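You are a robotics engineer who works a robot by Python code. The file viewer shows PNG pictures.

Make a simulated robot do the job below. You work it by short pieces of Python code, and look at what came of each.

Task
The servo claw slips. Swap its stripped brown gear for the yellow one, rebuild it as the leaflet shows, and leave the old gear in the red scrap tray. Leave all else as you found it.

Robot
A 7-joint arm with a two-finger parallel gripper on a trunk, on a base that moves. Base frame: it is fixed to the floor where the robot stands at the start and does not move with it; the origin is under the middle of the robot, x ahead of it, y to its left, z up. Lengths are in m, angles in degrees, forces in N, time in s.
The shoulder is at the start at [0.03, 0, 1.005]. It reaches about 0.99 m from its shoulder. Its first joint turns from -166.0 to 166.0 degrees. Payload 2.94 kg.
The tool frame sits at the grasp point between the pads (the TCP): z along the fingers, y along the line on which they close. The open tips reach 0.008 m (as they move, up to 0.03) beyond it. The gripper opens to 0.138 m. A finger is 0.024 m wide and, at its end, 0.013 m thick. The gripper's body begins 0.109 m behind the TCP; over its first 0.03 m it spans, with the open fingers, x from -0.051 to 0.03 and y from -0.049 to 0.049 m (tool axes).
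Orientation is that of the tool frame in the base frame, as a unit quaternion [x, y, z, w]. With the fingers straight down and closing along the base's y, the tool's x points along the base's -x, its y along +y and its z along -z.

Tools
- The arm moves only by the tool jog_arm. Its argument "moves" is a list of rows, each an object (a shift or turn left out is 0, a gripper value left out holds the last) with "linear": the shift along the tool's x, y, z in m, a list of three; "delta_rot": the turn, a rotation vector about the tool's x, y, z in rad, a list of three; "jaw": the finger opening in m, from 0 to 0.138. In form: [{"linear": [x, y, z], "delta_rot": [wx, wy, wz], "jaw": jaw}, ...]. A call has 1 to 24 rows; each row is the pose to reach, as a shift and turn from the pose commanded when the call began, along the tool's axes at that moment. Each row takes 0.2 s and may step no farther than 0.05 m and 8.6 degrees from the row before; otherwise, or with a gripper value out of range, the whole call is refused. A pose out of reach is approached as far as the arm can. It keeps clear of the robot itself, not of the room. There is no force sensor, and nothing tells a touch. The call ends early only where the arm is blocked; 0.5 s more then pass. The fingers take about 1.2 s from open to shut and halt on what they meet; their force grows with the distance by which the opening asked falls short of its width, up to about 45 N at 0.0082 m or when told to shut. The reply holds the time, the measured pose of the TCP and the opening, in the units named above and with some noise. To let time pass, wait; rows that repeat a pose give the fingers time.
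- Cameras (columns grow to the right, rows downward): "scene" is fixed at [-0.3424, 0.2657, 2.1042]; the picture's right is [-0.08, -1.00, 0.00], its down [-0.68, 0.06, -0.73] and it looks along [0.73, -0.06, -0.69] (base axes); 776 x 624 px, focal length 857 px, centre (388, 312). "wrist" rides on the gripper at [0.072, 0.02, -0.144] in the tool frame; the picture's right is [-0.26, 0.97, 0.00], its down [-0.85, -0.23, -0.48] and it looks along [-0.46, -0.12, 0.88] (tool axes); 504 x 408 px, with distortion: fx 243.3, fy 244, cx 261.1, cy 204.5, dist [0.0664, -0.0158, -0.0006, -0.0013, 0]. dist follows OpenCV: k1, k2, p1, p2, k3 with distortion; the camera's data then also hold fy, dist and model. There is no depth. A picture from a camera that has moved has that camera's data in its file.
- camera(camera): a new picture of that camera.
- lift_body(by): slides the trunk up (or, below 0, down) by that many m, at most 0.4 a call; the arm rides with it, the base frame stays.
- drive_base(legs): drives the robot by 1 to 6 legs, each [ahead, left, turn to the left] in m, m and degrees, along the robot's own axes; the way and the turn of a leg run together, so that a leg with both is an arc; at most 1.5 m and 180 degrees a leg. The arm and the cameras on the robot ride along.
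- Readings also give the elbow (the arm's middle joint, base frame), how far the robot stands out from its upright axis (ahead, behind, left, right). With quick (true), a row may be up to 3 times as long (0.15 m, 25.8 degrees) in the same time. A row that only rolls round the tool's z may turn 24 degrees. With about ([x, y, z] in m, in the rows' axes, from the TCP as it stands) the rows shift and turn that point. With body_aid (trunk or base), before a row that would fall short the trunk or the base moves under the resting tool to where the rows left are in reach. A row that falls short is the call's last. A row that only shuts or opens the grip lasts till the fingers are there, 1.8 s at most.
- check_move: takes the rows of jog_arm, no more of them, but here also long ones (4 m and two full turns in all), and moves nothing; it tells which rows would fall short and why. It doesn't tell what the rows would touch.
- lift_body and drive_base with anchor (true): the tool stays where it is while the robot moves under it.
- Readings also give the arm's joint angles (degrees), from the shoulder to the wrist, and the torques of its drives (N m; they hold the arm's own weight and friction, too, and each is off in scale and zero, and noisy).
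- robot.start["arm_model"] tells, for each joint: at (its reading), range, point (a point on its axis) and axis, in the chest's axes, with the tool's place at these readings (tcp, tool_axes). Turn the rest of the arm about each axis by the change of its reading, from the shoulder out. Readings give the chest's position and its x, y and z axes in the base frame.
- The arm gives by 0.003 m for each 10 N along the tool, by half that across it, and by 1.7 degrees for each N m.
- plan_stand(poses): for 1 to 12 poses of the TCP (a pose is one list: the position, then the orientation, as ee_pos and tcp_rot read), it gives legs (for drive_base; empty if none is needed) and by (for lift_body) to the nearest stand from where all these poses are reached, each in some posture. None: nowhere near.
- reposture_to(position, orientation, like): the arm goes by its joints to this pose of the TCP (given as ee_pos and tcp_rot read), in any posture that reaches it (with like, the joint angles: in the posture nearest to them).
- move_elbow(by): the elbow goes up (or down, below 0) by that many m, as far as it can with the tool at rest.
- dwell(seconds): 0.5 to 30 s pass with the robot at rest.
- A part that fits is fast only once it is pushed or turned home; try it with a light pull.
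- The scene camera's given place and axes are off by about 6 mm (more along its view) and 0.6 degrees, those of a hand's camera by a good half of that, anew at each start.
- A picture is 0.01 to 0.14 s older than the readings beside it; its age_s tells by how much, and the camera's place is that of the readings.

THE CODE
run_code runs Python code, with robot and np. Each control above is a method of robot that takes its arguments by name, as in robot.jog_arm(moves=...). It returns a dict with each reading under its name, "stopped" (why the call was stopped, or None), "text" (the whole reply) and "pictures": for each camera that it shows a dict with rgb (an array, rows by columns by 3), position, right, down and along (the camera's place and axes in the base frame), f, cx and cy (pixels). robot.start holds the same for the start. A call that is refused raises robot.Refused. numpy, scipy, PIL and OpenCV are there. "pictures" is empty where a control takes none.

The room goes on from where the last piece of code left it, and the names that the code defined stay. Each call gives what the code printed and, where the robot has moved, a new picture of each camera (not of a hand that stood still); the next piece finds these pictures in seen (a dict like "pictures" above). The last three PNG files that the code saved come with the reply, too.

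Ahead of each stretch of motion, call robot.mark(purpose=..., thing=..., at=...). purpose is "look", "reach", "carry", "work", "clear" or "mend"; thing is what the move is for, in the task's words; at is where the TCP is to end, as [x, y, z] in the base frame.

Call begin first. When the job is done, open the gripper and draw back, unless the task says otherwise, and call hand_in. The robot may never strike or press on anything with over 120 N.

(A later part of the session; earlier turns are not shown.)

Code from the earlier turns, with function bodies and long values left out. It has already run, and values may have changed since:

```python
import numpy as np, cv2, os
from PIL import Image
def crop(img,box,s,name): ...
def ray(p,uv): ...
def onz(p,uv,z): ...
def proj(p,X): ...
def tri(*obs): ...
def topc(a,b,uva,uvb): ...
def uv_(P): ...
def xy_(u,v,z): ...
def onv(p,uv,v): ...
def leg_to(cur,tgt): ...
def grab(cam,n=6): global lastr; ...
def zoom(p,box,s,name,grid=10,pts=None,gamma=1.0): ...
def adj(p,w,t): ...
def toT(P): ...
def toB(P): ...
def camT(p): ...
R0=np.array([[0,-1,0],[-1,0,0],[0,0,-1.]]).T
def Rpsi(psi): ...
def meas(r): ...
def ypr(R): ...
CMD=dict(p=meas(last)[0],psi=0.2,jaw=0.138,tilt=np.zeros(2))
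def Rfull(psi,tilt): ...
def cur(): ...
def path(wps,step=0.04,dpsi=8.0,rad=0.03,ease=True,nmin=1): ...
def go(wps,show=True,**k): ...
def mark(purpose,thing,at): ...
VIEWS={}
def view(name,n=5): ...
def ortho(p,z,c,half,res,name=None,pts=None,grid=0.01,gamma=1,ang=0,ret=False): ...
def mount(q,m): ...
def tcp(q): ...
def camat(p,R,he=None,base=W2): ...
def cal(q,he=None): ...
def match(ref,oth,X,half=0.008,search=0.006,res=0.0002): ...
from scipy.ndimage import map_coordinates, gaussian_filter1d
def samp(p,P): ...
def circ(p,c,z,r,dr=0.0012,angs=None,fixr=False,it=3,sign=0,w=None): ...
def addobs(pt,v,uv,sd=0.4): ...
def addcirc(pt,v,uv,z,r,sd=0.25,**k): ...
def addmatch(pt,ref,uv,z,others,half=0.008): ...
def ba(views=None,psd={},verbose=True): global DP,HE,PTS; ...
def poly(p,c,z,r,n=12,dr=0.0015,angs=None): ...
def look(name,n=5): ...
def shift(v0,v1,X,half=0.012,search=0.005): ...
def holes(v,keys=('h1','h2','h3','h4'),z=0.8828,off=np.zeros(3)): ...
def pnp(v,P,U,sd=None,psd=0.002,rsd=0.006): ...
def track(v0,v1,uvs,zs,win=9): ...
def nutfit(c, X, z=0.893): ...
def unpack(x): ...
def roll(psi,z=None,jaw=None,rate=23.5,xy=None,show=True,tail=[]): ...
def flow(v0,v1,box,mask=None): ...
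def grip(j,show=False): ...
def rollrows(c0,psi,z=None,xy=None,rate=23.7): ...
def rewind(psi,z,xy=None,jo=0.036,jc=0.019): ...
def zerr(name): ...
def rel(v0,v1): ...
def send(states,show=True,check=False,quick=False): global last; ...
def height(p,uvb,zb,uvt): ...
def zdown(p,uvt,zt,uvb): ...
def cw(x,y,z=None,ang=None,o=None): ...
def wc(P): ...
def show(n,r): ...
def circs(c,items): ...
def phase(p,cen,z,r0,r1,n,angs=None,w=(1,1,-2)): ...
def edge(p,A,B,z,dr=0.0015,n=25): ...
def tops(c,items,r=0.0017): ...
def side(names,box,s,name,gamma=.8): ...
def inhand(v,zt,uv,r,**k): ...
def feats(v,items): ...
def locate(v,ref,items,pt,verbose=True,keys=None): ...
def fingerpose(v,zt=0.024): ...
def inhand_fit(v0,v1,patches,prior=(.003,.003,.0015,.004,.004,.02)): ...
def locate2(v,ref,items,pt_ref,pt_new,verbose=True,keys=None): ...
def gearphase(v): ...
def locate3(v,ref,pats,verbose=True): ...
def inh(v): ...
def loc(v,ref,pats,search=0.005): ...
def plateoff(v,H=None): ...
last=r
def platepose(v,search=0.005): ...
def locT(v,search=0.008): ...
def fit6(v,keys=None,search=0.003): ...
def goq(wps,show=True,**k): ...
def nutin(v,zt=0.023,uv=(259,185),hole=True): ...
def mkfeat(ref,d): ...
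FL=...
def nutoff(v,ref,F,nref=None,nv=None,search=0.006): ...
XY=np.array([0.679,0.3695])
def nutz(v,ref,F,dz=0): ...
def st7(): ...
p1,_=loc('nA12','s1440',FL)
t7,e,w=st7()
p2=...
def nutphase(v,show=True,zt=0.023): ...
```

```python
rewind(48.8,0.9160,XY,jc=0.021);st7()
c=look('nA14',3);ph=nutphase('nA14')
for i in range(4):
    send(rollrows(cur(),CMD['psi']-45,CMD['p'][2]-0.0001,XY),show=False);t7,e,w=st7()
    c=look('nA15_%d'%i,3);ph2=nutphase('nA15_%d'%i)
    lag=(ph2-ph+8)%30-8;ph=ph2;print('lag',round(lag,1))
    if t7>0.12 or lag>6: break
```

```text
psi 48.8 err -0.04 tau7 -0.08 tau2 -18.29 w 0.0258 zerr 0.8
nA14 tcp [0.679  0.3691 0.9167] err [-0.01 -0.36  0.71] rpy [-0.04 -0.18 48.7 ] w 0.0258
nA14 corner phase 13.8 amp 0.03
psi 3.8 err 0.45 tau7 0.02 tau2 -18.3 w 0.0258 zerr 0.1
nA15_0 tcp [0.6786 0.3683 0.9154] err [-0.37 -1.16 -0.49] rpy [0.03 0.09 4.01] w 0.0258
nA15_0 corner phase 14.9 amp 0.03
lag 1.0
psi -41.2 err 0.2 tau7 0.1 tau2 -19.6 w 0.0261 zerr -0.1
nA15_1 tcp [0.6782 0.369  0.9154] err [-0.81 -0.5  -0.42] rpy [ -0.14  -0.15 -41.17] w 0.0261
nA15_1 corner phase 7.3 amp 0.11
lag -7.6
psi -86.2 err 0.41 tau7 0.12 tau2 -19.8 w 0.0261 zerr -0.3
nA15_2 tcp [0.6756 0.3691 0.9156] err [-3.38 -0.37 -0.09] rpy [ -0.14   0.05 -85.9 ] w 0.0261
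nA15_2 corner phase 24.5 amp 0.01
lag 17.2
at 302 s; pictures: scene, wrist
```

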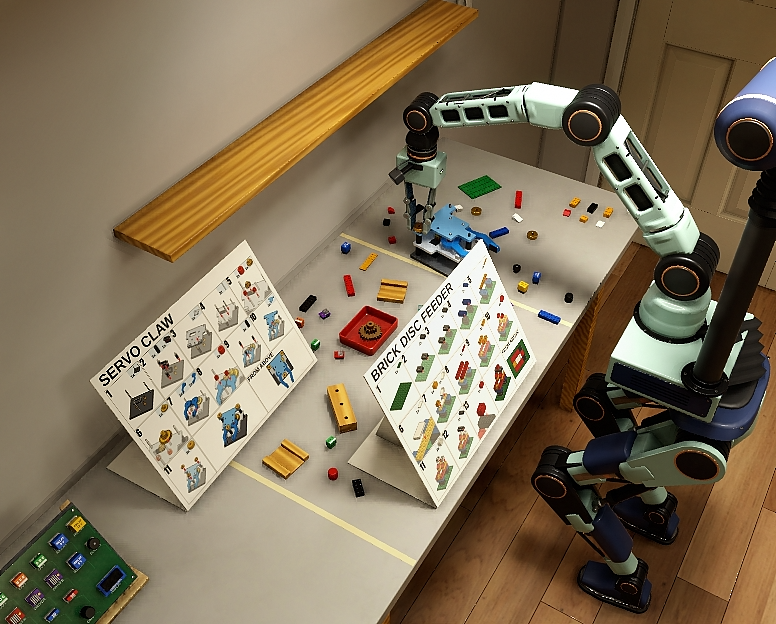

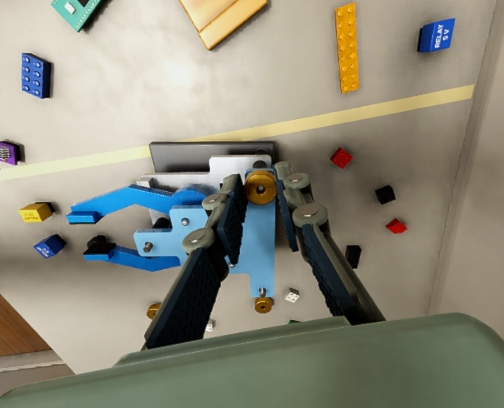

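```python
ims=[];ims2=[]
for v in ('nA13','nA14','nA15_0','nA15_1','nA15_2'):
    q=camat(np.zeros(3),R0,base=VIEWS[v]);X=onz(q,(259,186),-.023)
    ims.append(ortho(q,-.023,X,0.018,0.0001,ret=True,gamma=.6).astype(np.uint8))
    c=cal(v);X=onz(c,(259,186),tcp(VIEWS[v])[0][2]-.023)
    ims2.append(ortho(c,X[2],X,0.018,0.0001,ret=True,gamma=.6).astype(np.uint8))
Image.fromarray(np.vstack([np.hstack(ims),np.hstack(ims2)])).save('a.png')
```

```text
at 302 s; pictures: a.png
```

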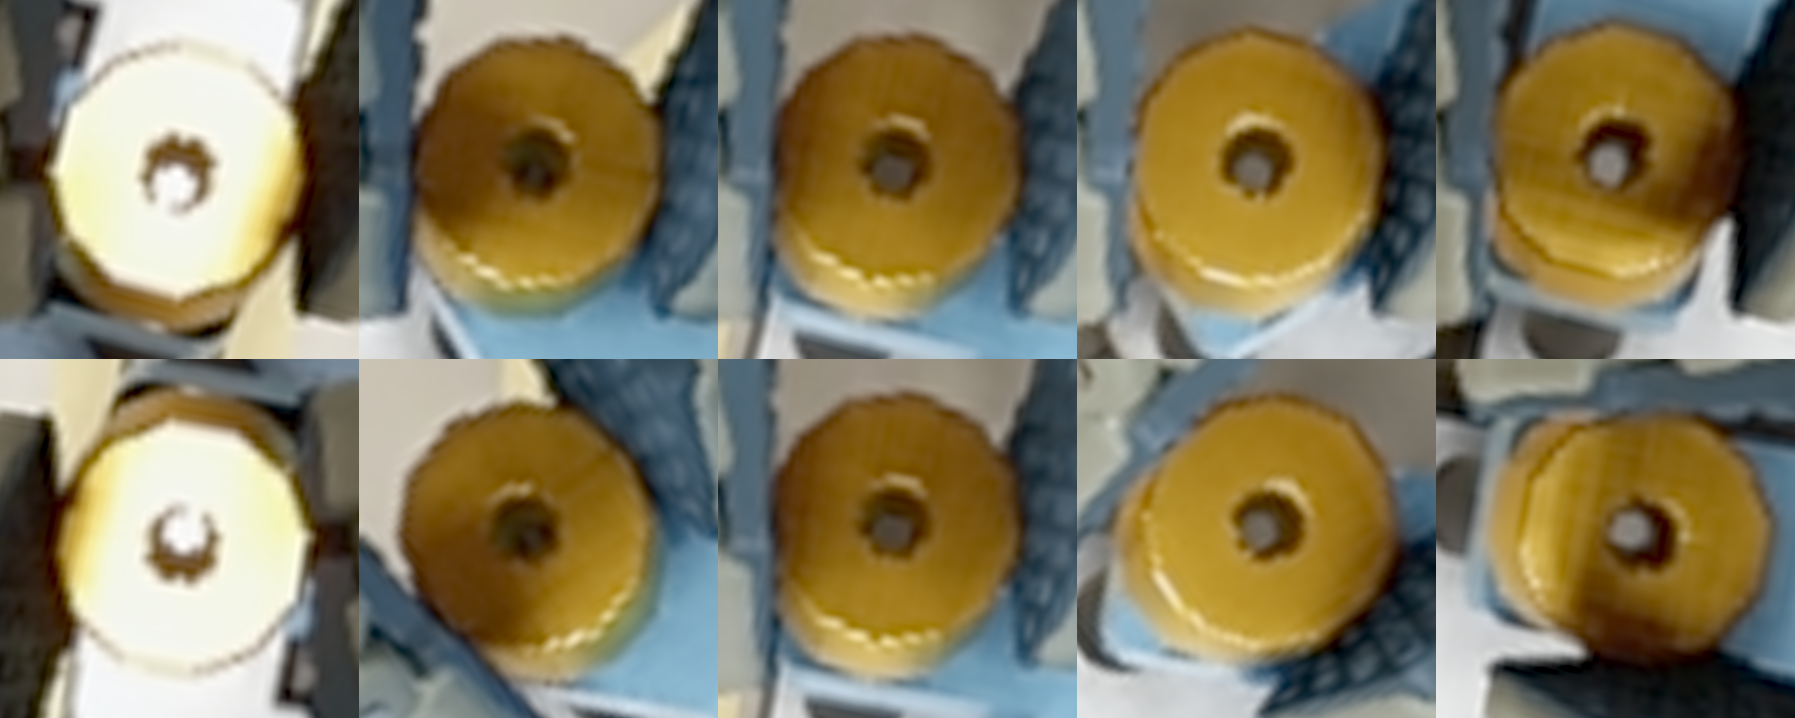

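```python
s=cur();s[4]=0.012
send([s]+rollrows(s,CMD['psi']-40,None,XY,rate=14),show=False);st7()
c=look('nA16',3)
def nutworld(vs,name='a.png'):
    ims=[];ims2=[]
    for v in vs:
        q=camat(np.zeros(3),R0,base=VIEWS[v]);X=onz(q,(259,186),-.023)
        ims.append(ortho(q,-.023,X,0.018,0.00008,ret=True,gamma=.6).astype(np.uint8))
        c=cal(v);X=onz(c,(259,186),tcp(VIEWS[v])[0][2]-.023)
        ims2.append(ortho(c,X[2],X,0.018,0.00008,ret=True,gamma=.6).astype(np.uint8))
    Image.fromarray(np.vstack([np.hstack(ims),np.hstack(ims2)])).save(name)
nutworld(['nA15_1','nA15_2','nA16']);nutphase('nA16')
```

```text
psi -126.2 err 1.01 tau7 0.18 tau2 -20.48 w 0.0261 zerr 0.3
nA16 tcp [0.6759 0.372  0.916 ] err [-3.1   2.53  0.26] rpy [  -0.44    0.27 -125.44] w 0.0261
nA16 corner phase 26.0 amp 0.07
at 304 s; pictures: scene, wrist, a.png
```

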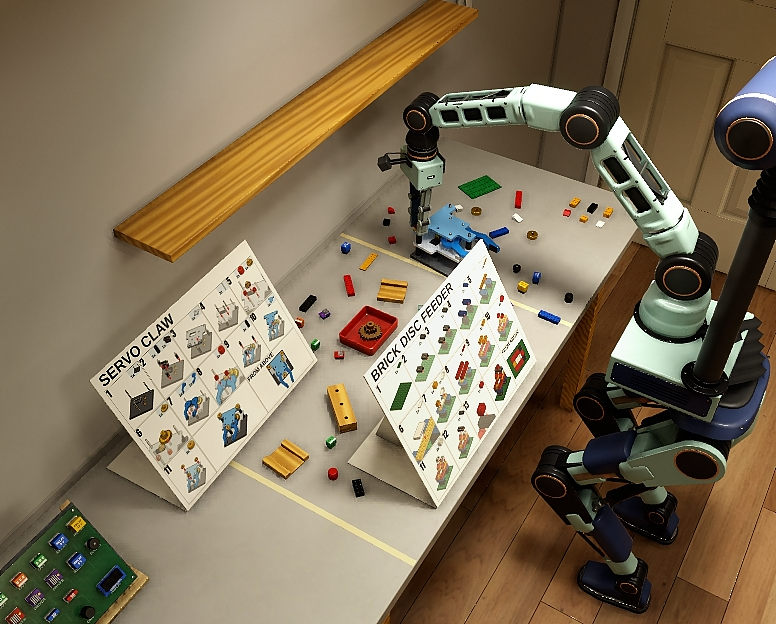

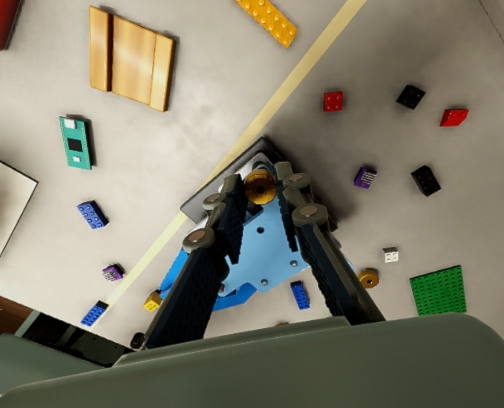

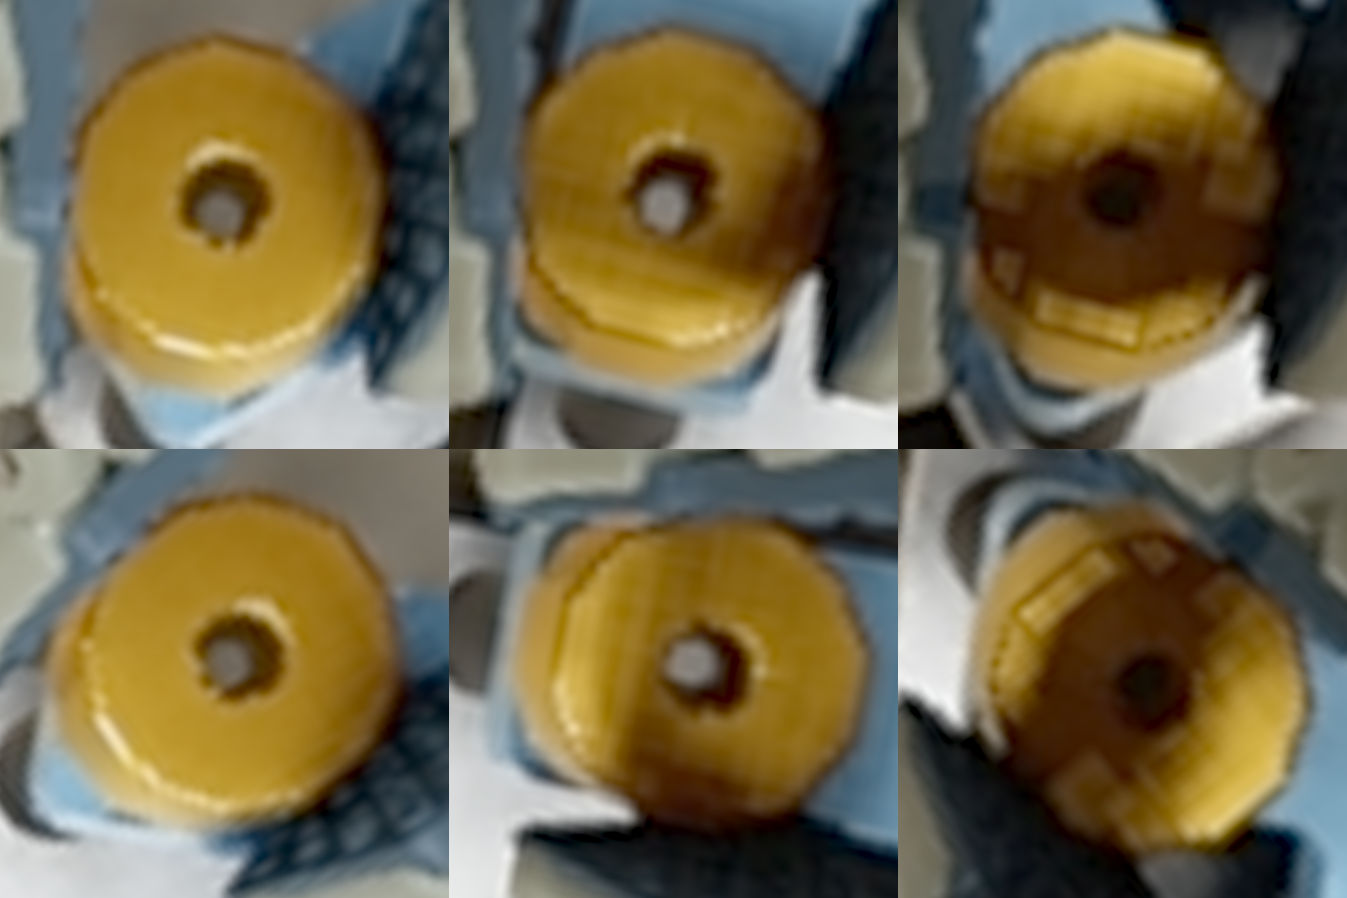

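```python
mark('clear','brass thumb nut',[0.678,0.370,0.94])
send([[0.678,0.370,0.9165,-126.2,0.012],[0.678,0.370,0.9165,-126.2,0.038]],show=False)
c=look('nA17',3);nutphase('nA17')
mark('reach','brass thumb nut',[0.9045,0.3305,0.831])
st=path([[0.678,0.370,0.942,-120,0.038],[0.9045,0.3305,0.942,150,0.036],[0.9045,0.3305,0.885,170.4,0.036],[0.9045,0.3305,0.858,170.4,0.036]],step=0.03,dpsi=21,rad=0.010)
print(len(st),np.array(st)[:4].round(3))
send(st,quick=True)
c=look('nB0');ZN=0.8085
Y,r,e,ok=circ(c,[0.9045,0.3305],ZN,0.0126,dr=0.0025);print(Y,r*2000,e*1000,ok)
ortho(c,ZN,Y,0.035,0.0001,'a.png',pts=[Y])
nutworld(['nA15_2','nA16','nA17'],'b.png')
```

```text
nA17 tcp [0.6781 0.3685 0.9185] err [ 0.11 -1.45  1.95] rpy [   0.12    0.01 -126.51] w 0.0385
nA17 corner phase 1.3 amp 0.13
18 [[   0.678    0.37     0.931 -122.719    0.038]
 [   0.691    0.368    0.942 -104.519    0.038]
 [   0.708    0.365    0.942  -84.474    0.038]
 [   0.725    0.362    0.942  -64.429    0.038]]
t 308.4 cmd [  0.9045   0.3305   0.858  170.4   ] err mm [-2.9  0.1 -0.3] rpy [  0.13   0.32 170.56] w 0.0375 stop None 
  q [48.2, 47.3, 48.6, 80.2, -36.6, 68.8, -165.9] tau [0.66, -18.9, 4.84, -5.63, 0.14, -0.09, -0.04]
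nB0 tcp [0.9012 0.3309 0.8578] err [-3.29  0.44 -0.18] rpy [  0.15   0.23 170.39] w 0.0375
[0.9033 0.3304 0.8085] 24.454061118932028 0.14325395814143194 1.0
at 308 s; pictures: scene, wrist, a.png, b.png
```

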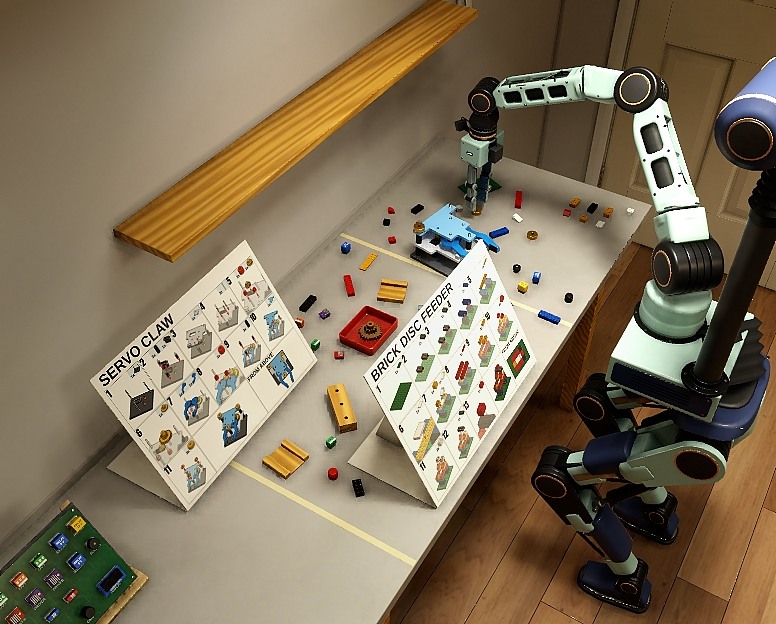

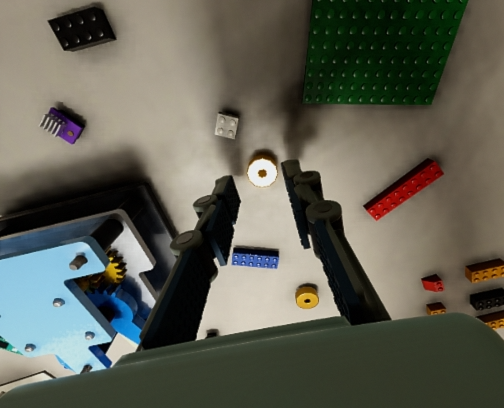

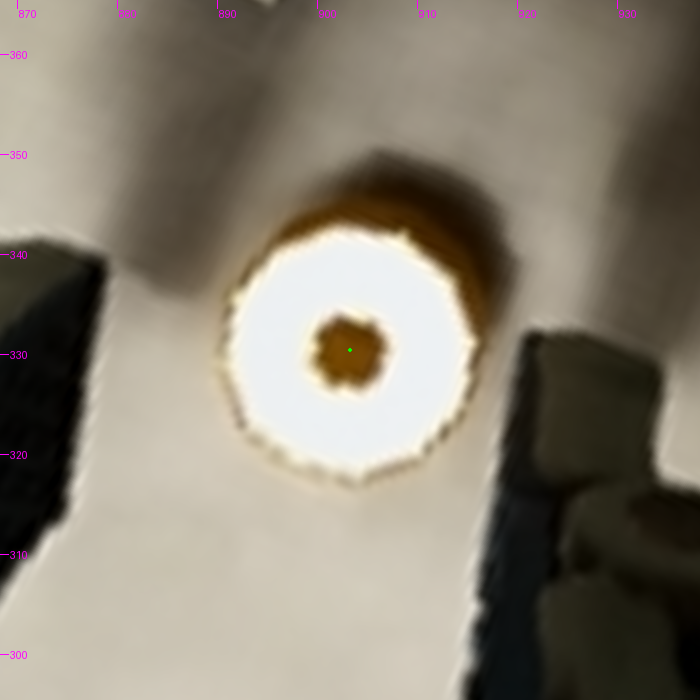

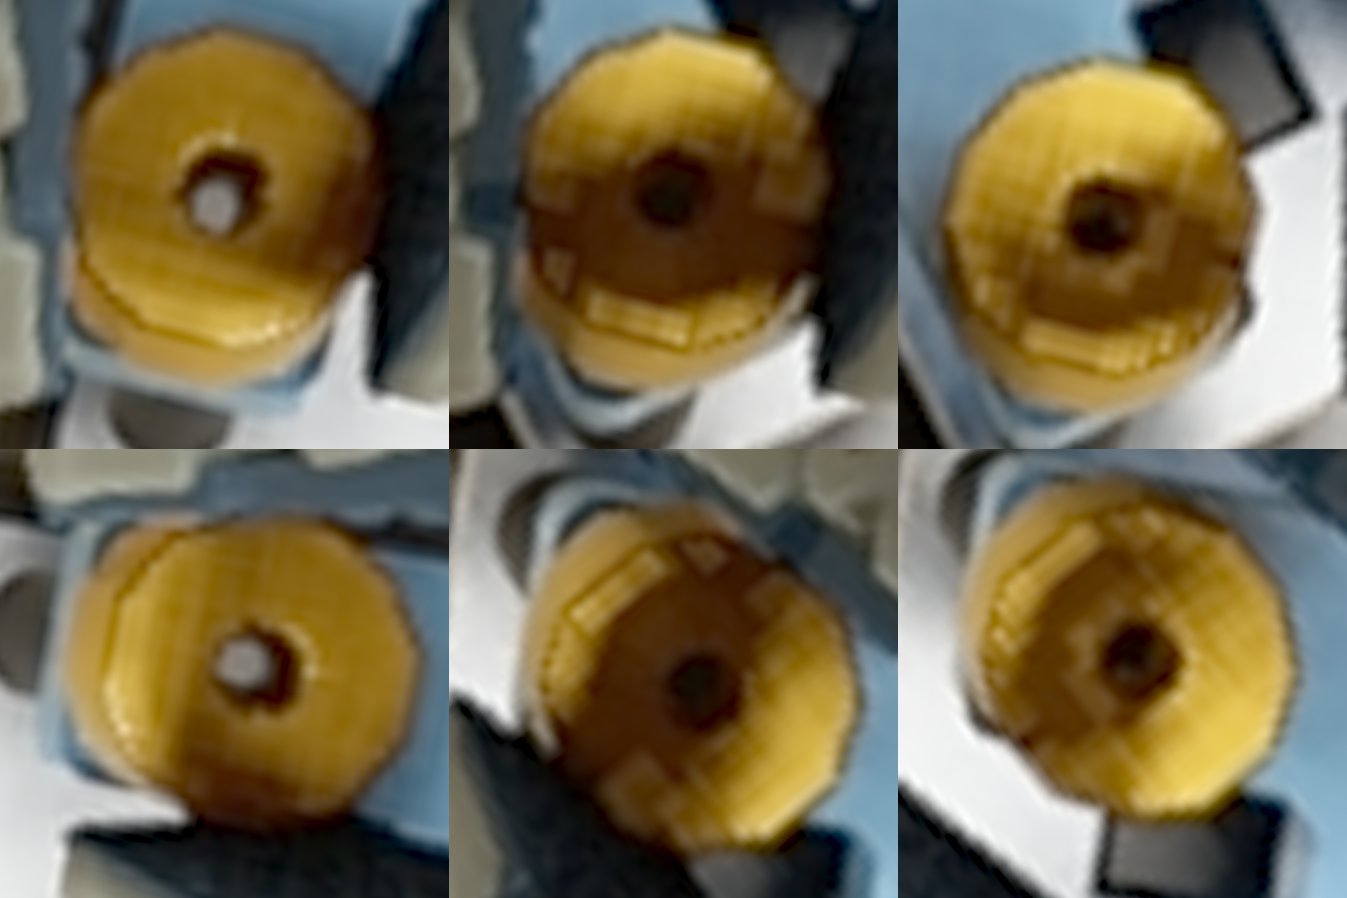

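```python
go([[0.9043,0.3302,0.8312,170.4,0.036]],step=0.015)
c=look('nB1',3);o,_=nutin('nB1')
if abs(o[0])<0.0012 and abs(o[1])<0.003:
    grip(0.019,True);c=look('nB2',3);NH,_=nutin('nB2');nutphase('nB2')
```

```text
t 309.4 cmd [  0.9043   0.3302   0.8312 170.4   ] err mm [-1.9 -0.9  0.5] rpy [  0.13   0.32 170.56] w 0.0375 stop None 
  q [47.7, 49.0, 47.3, 81.7, -37.8, 65.8, -164.9] tau [0.61, -19.1, 4.89, -5.52, 0.05, -0.05, -0.09]
nB1 tcp [0.9015 0.3296 0.8316] err [-2.83 -0.62  0.43] rpy [  0.05   0.41 170.39] w 0.0375
nB1 nut rim [-0.38  1.57 23.  ] d 24.48 e 0.10  hole [-0.58  1.68 23.  ] d 7.08 e 0.10
t 310.4 cmd [  0.9043   0.3302   0.8312 170.4   ] err mm [-1.9 -1.   0.2] rpy [  0.13   0.32 170.56] w 0.0256 stop None 
  q [47.7, 49.1, 47.3, 81.8, -37.8, 65.7, -164.9] tau [0.27, -18.75, 5.0, -5.79, 0.03, 0.06, -0.09]
nB2 tcp [0.9015 0.3296 0.8313] err [-2.83 -0.62  0.13] rpy [  0.05   0.41 170.4 ] w 0.0256
nB2 nut rim [-0.51 -0.34 23.  ] d 24.59 e 0.10  hole [-0.63 -0.31 23.  ] d 7.10 e 0.16
nB2 corner phase 15.2 amp 0.15
at 310 s; pictures: scene, wrist
```

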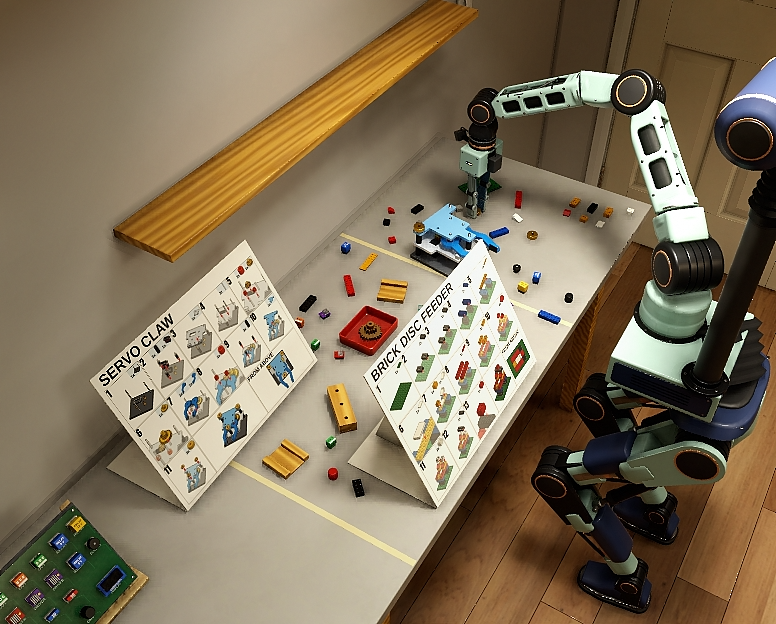

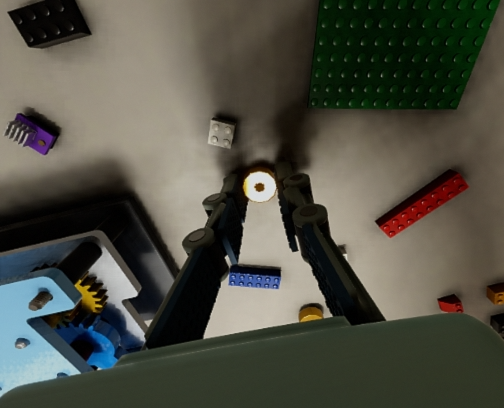

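```python
mark('carry','brass thumb nut',[0.7926,0.3502,0.918])
go([[0.9043,0.3302,0.90,170.4,0.019],[0.885,0.334,0.944,170.4,0.019],[0.7930,0.3510,0.944,170.4,0.019],[0.7930,0.3510,0.926,170.4,0.019]],step=0.04,rad=0.02)
c=look('nB3');nutin('nB3')
ims=[np.clip(VIEWS[v]['rgbf'],0,255).astype(np.uint8) for v in ('n1275','nB3')]
zoom(np.hstack(ims),(0,0,1008,408),1.9,'a.png',grid=50)
```

```text
t 312.3 cmd [  0.793   0.351   0.926 170.4  ] err mm [-2.4  0.4  1.3] rpy [  0.17  -0.19 170.41] w 0.0256 stop None 
  q [38.0, 43.2, 51.7, 75.9, -33.4, 76.5, -156.8] tau [0.74, -18.1, 4.92, -6.21, 0.06, -0.07, -0.14]
nB3 tcp [0.7903 0.3529 0.9265] err [-2.71  1.87  0.5 ] rpy [  0.1   -0.21 170.21] w 0.0256
nB3 nut rim [-0.59 -0.36 23.  ] d 24.70 e 0.14  hole [-0.23 -0.2  23.  ] d 7.76 e 0.16
at 312 s; pictures: scene, wrist, a.png
```

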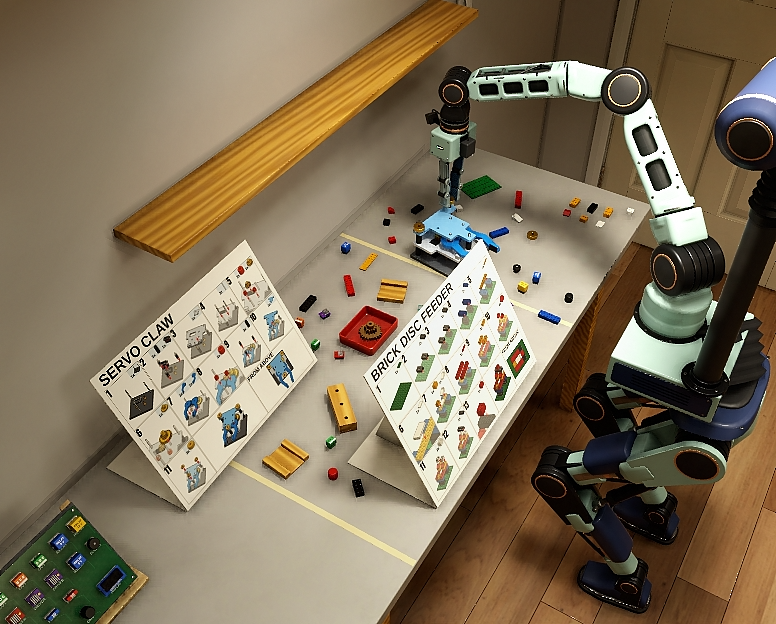

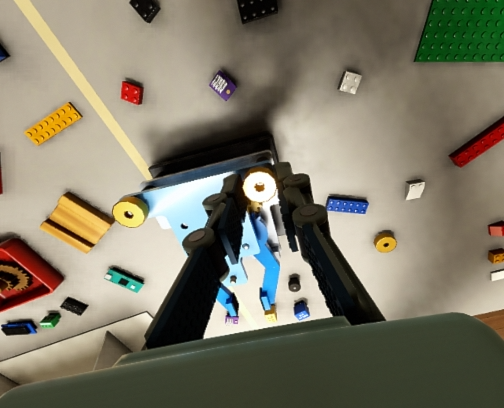

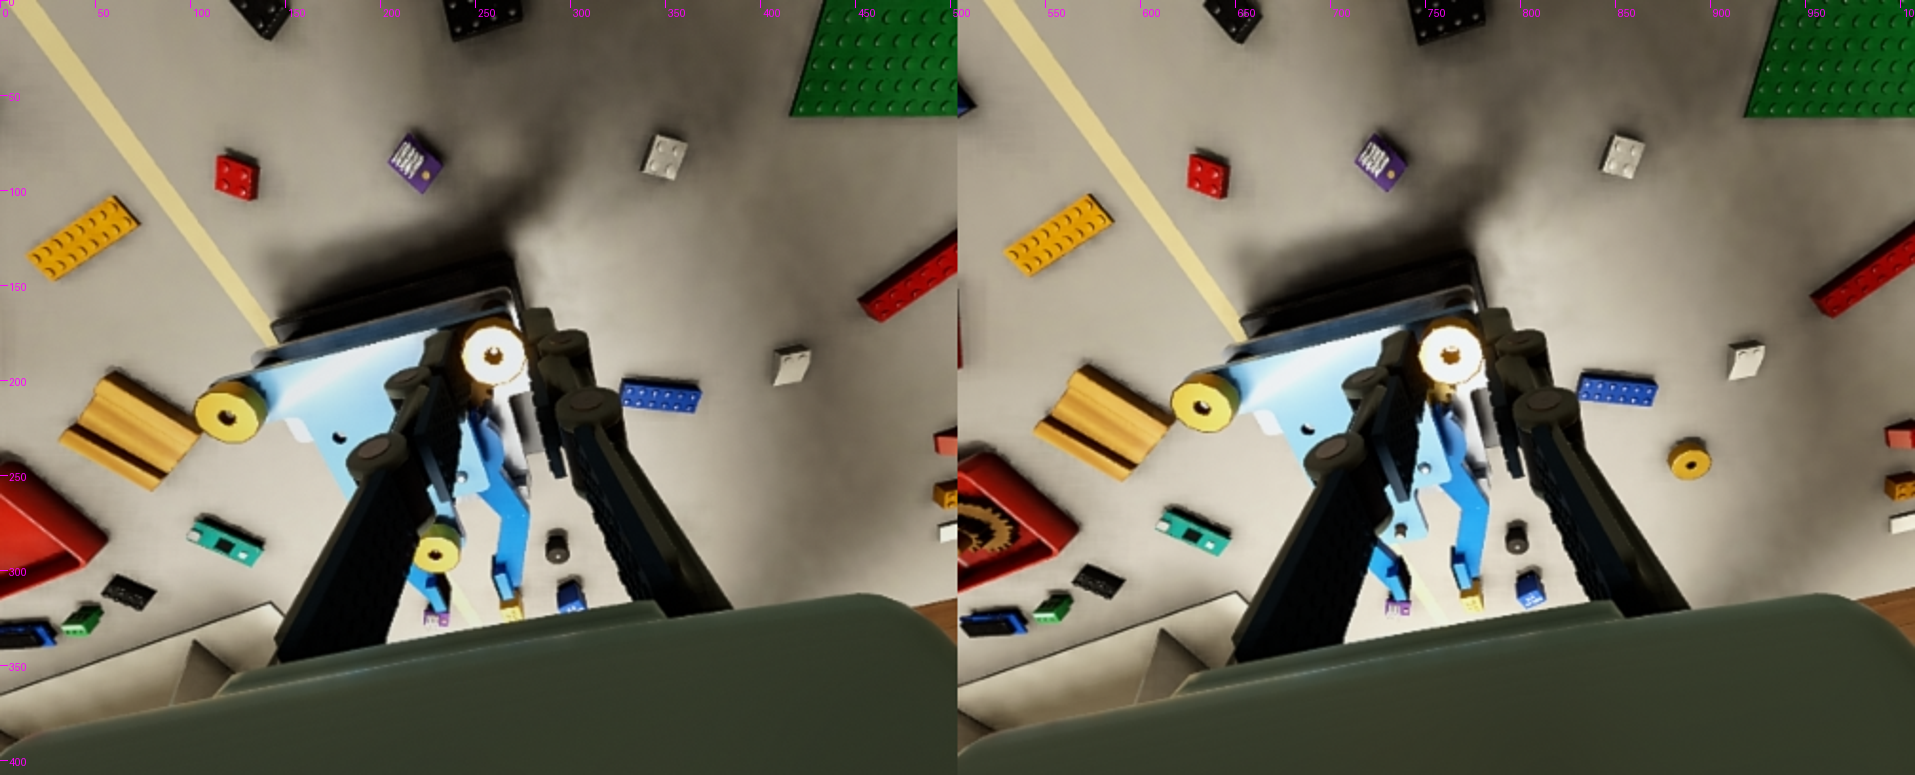

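```python
FR=mkfeat('n1275',{'or':(44,125,.801,.025),'red':(124,93,.807,.012),'pur':(218,86,.803,.014),'wh':(349,83,.807,.013),'blue':(348,208,.807,.022),'green':(118,285,.80,.018),'blk':(68,312,.807,.016),'wh2':(417,192,.805,.013),'gp':(430,52,.801,.016),'rl':(463,158,.807,.013),'buz':(293,288,.805,.012)})
FRc=mkfeat('n1275',{'nut1':(120,219,.893,.010),'baseL':(145,172,.805,.006),'baseR':(269,137,.805,.006),'aR':(243,251,.884,.004),'h4':(178.5,230,.8828,.005),'deckL':(135,188,.842,.005)})
p,R=loc('nB3','n1275',FR);c=camat(p,R,base=VIEWS['nB3'])
for k,(X,h) in FRc.items():
    m,s=match(cal('n1275'),c,X,h,0.004,res=0.0001);print(k,((onz(c,m,X[2])-X)*1000).round(2) if m is not None else None,s)
d=nutoff('nB3','n1275',FR)
for v in ('l','m'): nutoff(v,'n1275',FR)
```

```text
nB3 vs n1275 11 res 0.46 rpy [  0.14  -0.21 170.4 ]
nut1 [ 0.08 -0.19  0.  ] 0.9567807
baseL [ 0.39 -0.08  0.  ] 0.9921161
baseR [-0.22 -0.35  0.  ] 0.99122244
aR [-0.37 -1.41  0.  ] 0.872927
h4 [-0.77 -0.78  0.  ] 0.9834037
deckL [ 0.53 -0.73  0.  ] 0.9918525
nB3 vs n1275 11 res 0.34 rpy [  0.15  -0.21 170.4 ]
nB3 nut rim [-0.59 -0.36 23.  ] d 24.70 e 0.14  hole [-0.23 -0.2  23.  ] d 7.76 e 0.16
n1275 nut rim [-0.83 -0.31 23.  ] d 24.60 e 0.16  hole [-0.69 -0.31 23.  ] d 7.30 e 0.16
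  offset mm [-2.17  1.83  8.48]
l vs n1275 11 res 0.26 rpy [ -0.01  -0.01 170.4 ]
l nut rim [-0.81 -0.11 23.  ] d 24.63 e 0.15  hole [-0.3  -0.02 23.  ] d 7.60 e 0.20
n1275 nut rim [-0.83 -0.31 23.  ] d 24.60 e 0.16  hole [-0.69 -0.31 23.  ] d 7.30 e 0.16
  offset mm [ 0.9  -1.16 -1.36]
m vs n1275 11 res 0.31 rpy [  0.33   0.17 170.26]
m nut rim [-0.77 -0.2  23.  ] d 24.57 e 0.15  hole [-0.51 -0.2  23.  ] d 7.62 e 0.16
n1275 nut rim [-0.83 -0.31 23.  ] d 24.60 e 0.16  hole [-0.69 -0.31 23.  ] d 7.30 e 0.16
  offset mm [ 0.82 -1.3  -0.73]
at 312 s; pictures: none, as the robot has not moved
```

```python
send([[0.7946,0.3494,0.9252,170.4,0.019],[0.7946,0.3494,0.9245,170.4,0.019]])
c=look('nB4',3);d=nutoff('nB4','n1275',FR)
```

```text
t 312.7 cmd [  0.7946   0.3494   0.9245 170.4   ] err mm [-1.5  1.3  1.8] rpy [  0.17  -0.19 170.56] w 0.0256 stop None 
  q [38.5, 43.0, 51.8, 76.5, -33.3, 76.1, -157.0] tau [0.04, -18.49, 4.9, -6.56, 0.1, 0.03, -0.11]
nB4 tcp [0.7927 0.3495 0.9261] err [-1.92  0.05  1.64] rpy [  0.03  -0.29 170.41] w 0.0256
nB4 vs n1275 11 res 0.32 rpy [  0.15  -0.23 170.46]
nB4 nut rim [-0.58 -0.34 23.  ] d 24.66 e 0.14  hole [-0.23 -0.21 23.  ] d 7.73 e 0.15
n1275 nut rim [-0.83 -0.31 23.  ] d 24.60 e 0.16  hole [-0.69 -0.31 23.  ] d 7.30 e 0.16
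  offset mm [ 0.4  -0.44  7.12]
at 313 s; pictures: scene, wrist
```

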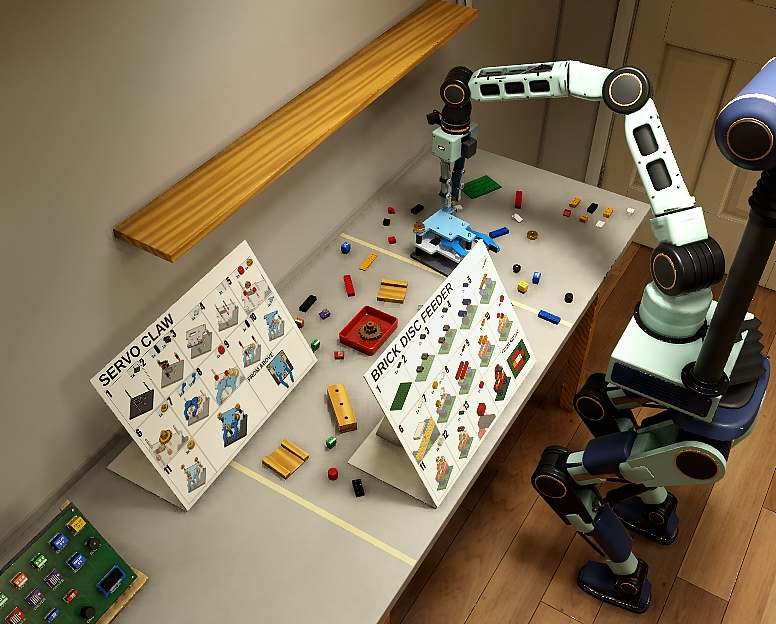

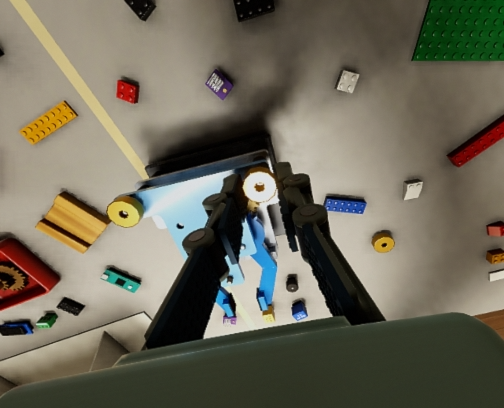

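```python
send([[0.7944,0.3496,0.9215,170.4,0.019],[0.7942,0.3497,0.9185,170.4,0.019],[0.7940,0.3498,0.9165,170.4,0.019]])
print(zerr('nB5'));d=nutoff('nB5','n1275',FR)
side(['n1275','nB4','nB5'],(225,150,295,220),8,'a.png',gamma=1.2)
```

```text
t 313.5 cmd [  0.794    0.3498   0.9165 170.4   ] err mm [-0.4 -1.   0.7] rpy [  0.21  -0.09 170.56] w 0.0256 stop None 
  q [38.4, 43.4, 51.4, 77.2, -33.6, 75.3, -156.6] tau [-0.64, -15.22, 4.29, -5.73, 0.09, -0.7, -0.05]
nB5 tcp [0.7925 0.3504 0.9192] err [-1.48  0.6   2.65] rpy [  0.12   0.02 170.35] w 0.0256
1.67602312141224
nB5 vs n1275 11 res 0.31 rpy [  0.12  -0.11 170.41]
nB5 nut rim [-0.54 -0.34 23.  ] d 24.59 e 0.10  hole [-0.54 -0.26 23.  ] d 7.23 e 0.16
n1275 nut rim [-0.83 -0.31 23.  ] d 24.60 e 0.16  hole [-0.69 -0.31 23.  ] d 7.30 e 0.16
  offset mm [-0.15 -0.89 -0.13]
at 314 s; pictures: scene, wrist, a.png
```

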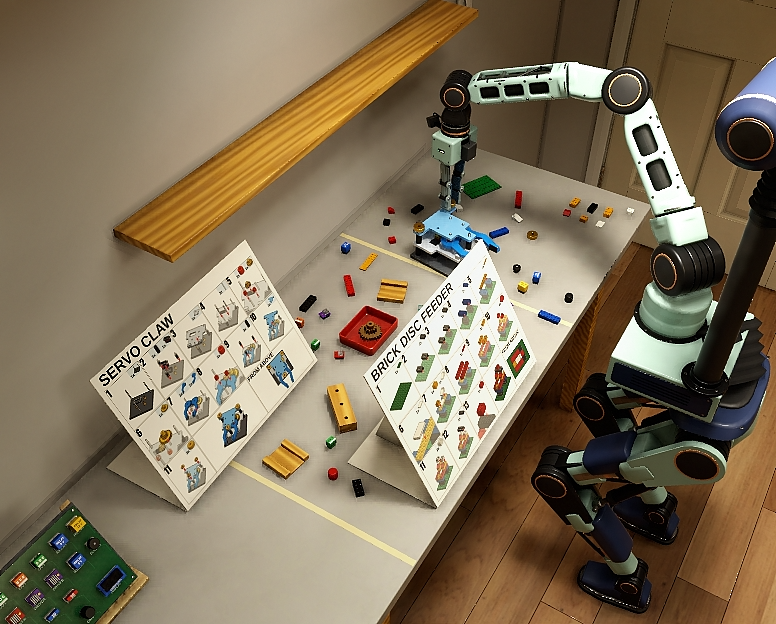

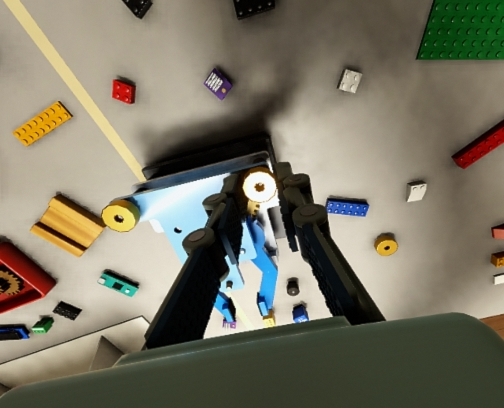

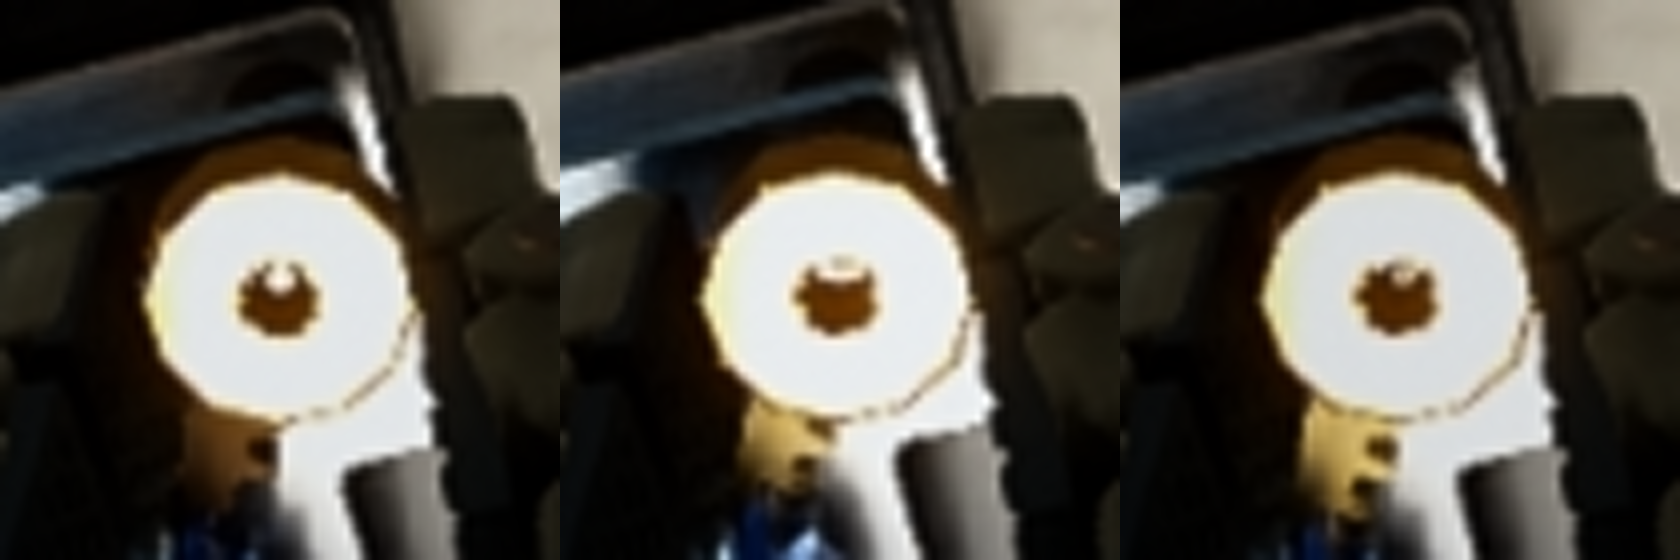

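```python
mark('work','brass thumb nut',[0.7926,0.3502,0.9155])
XY=np.array([0.7929,0.3500])
z0=(meas(last)[0][2]+tcp(VIEWS['nB5'])[0][2])/2
send(rollrows(cur(),-159.6,0.9160,XY),show=False);st7()
c=look('nB6',3);z1=(meas(last)[0][2]+tcp(VIEWS['nB6'])[0][2])/2;print((z1-z0)*1000);nutphase('nB6')
rewind(170.4,0.9175,XY);st7()
c=look('nB7',3);d=nutoff('nB7','n1275',FR);nutphase('nB7')
side(['n1275','nB5','nB7'],(225,150,295,220),8,'a.png',gamma=1.2)
```

```text
psi -159.6 err -0.08 tau7 -0.04 tau2 -17.49 w 0.0256 zerr 0.6
nB6 tcp [0.7927 0.3496 0.9189] err [-0.21 -0.36  2.89] rpy [  -0.12    0.19 -159.88] w 0.0256
-0.4334144647337723
nB6 corner phase 16.3 amp 0.15
psi 170.4 err 0.01 tau7 -0.12 tau2 -17.9 w 0.0261 zerr 0.6
nB7 tcp [0.7927 0.3519 0.917 ] err [-0.16  1.9  -0.45] rpy [ -0.18   0.09 170.19] w 0.0261
nB7 vs n1275 11 res 0.38 rpy [ -0.1    0.05 170.21]
nB7 nut rim [-2.04 -0.38 23.  ] d 24.60 e 0.13  hole [-1.59 -0.3  23.  ] d 7.65 e 0.14
n1275 nut rim [-0.83 -0.31 23.  ] d 24.60 e 0.16  hole [-0.69 -0.31 23.  ] d 7.30 e 0.16
  offset mm [-0.11 -1.01 -1.11]
nB7 corner phase 20.3 amp 0.08
at 322 s; pictures: scene, wrist, a.png
```

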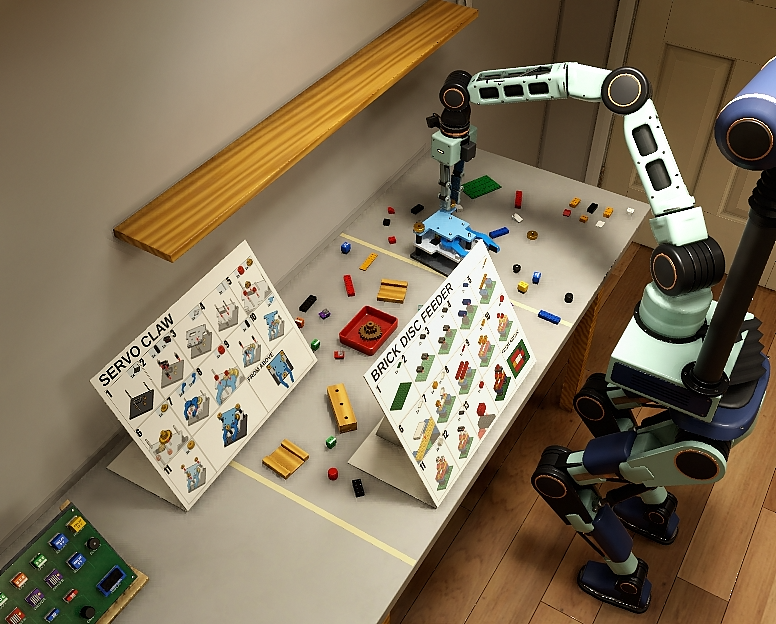

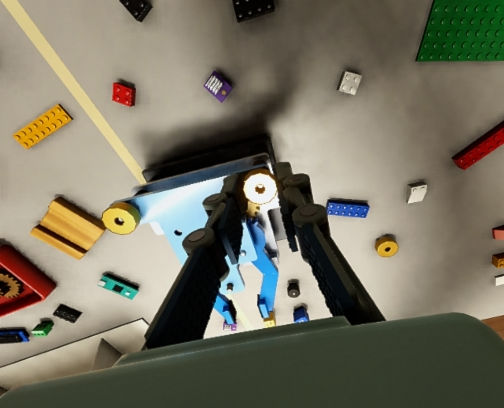

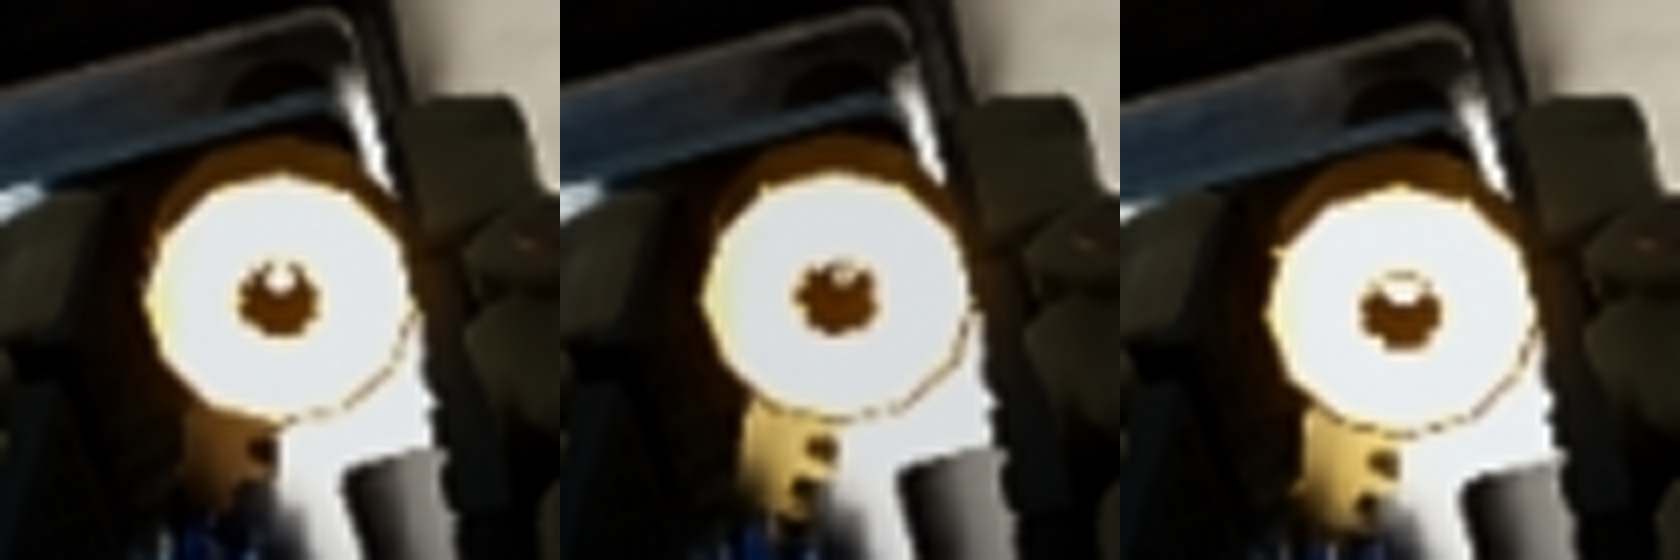

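```python
def stroke(psi,z,post,ox,rate=23.7):
    st=rollrows(cur(),psi,z,None,rate)
    for i,s in enumerate(st):
        want=post-(Rpsi(s[3])@np.array([ox,0,0]))[:2];k=min(1,(i+1)/2)
        s[:2]=k*want+(1-k)*CMD['p'][:2]
    send(st,show=False);return st7()
print(Rpsi(170.4)@[1,0,0])
POST=np.array([0.7927,0.3502])
stroke(-159.6,0.9165,POST,-0.0014)
for n,(zg,ze) in enumerate(((0.9172,0.9163),(0.9168,0.9159))):
    rewind(170.4,zg,POST+[0.0003,-0.0012]);st7()
    v='nB%d'%(8+n);c=look(v,3);o,_=nutin(v);nutphase(v)
    stroke(-159.6,ze,POST,float(np.clip(o[0]+0.0003,-.002,.002)))
c=look('nB10',3);nutphase('nB10');nutin('nB10')
side(['nB7','nB8','nB9','nB10'],(235,150,285,220),9,'a.png',gamma=1.2)
```

```text
[0.1668 0.986  0.    ]
psi -159.6 err -0.24 tau7 -0.03 tau2 -19.65 w 0.0261 zerr 0.4
psi 170.4 err 0.01 tau7 -0.16 tau2 -17.86 w 0.0261 zerr 0.7
nB8 tcp [0.7937 0.3511 0.9181] err [0.67 2.07 0.9 ] rpy [  0.01   0.02 170.2 ] w 0.0261
nB8 nut rim [-0.5  -0.24 23.  ] d 24.53 e 0.16  hole [-0.02 -0.13 23.  ] d 7.58 e 0.16
nB8 corner phase 15.7 amp 0.14
psi -159.6 err 0.01 tau7 -0.09 tau2 -17.77 w 0.0261 zerr -0.2
psi 170.4 err 0.27 tau7 -0.09 tau2 -17.51 w 0.0256 zerr 0.3
nB9 tcp [0.7915 0.3484 0.917 ] err [-1.5  -0.62  0.16] rpy [  0.07   0.08 170.45] w 0.0256
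nB9 nut rim [ 1.11 -0.09 23.  ] d 24.59 e 0.19  hole [ 1.53 -0.18 23.  ] d 7.64 e 0.14
nB9 corner phase 15.9 amp 0.14
psi -159.6 err -0.24 tau7 0.0 tau2 -18.87 w 0.0256 zerr 0.2
nB10 tcp [0.7926 0.3485 0.9166] err [-0.61 -0.36  0.68] rpy [   0.09    0.08 -160.  ] w 0.0256
nB10 corner phase 17.5 amp 0.09
nB10 nut rim [ 1.31 -0.52 23.  ] d 24.68 e 0.22  hole [ 1.57 -0.34 23.  ] d 8.07 e 0.18
at 341 s; pictures: scene, wrist, a.png
```

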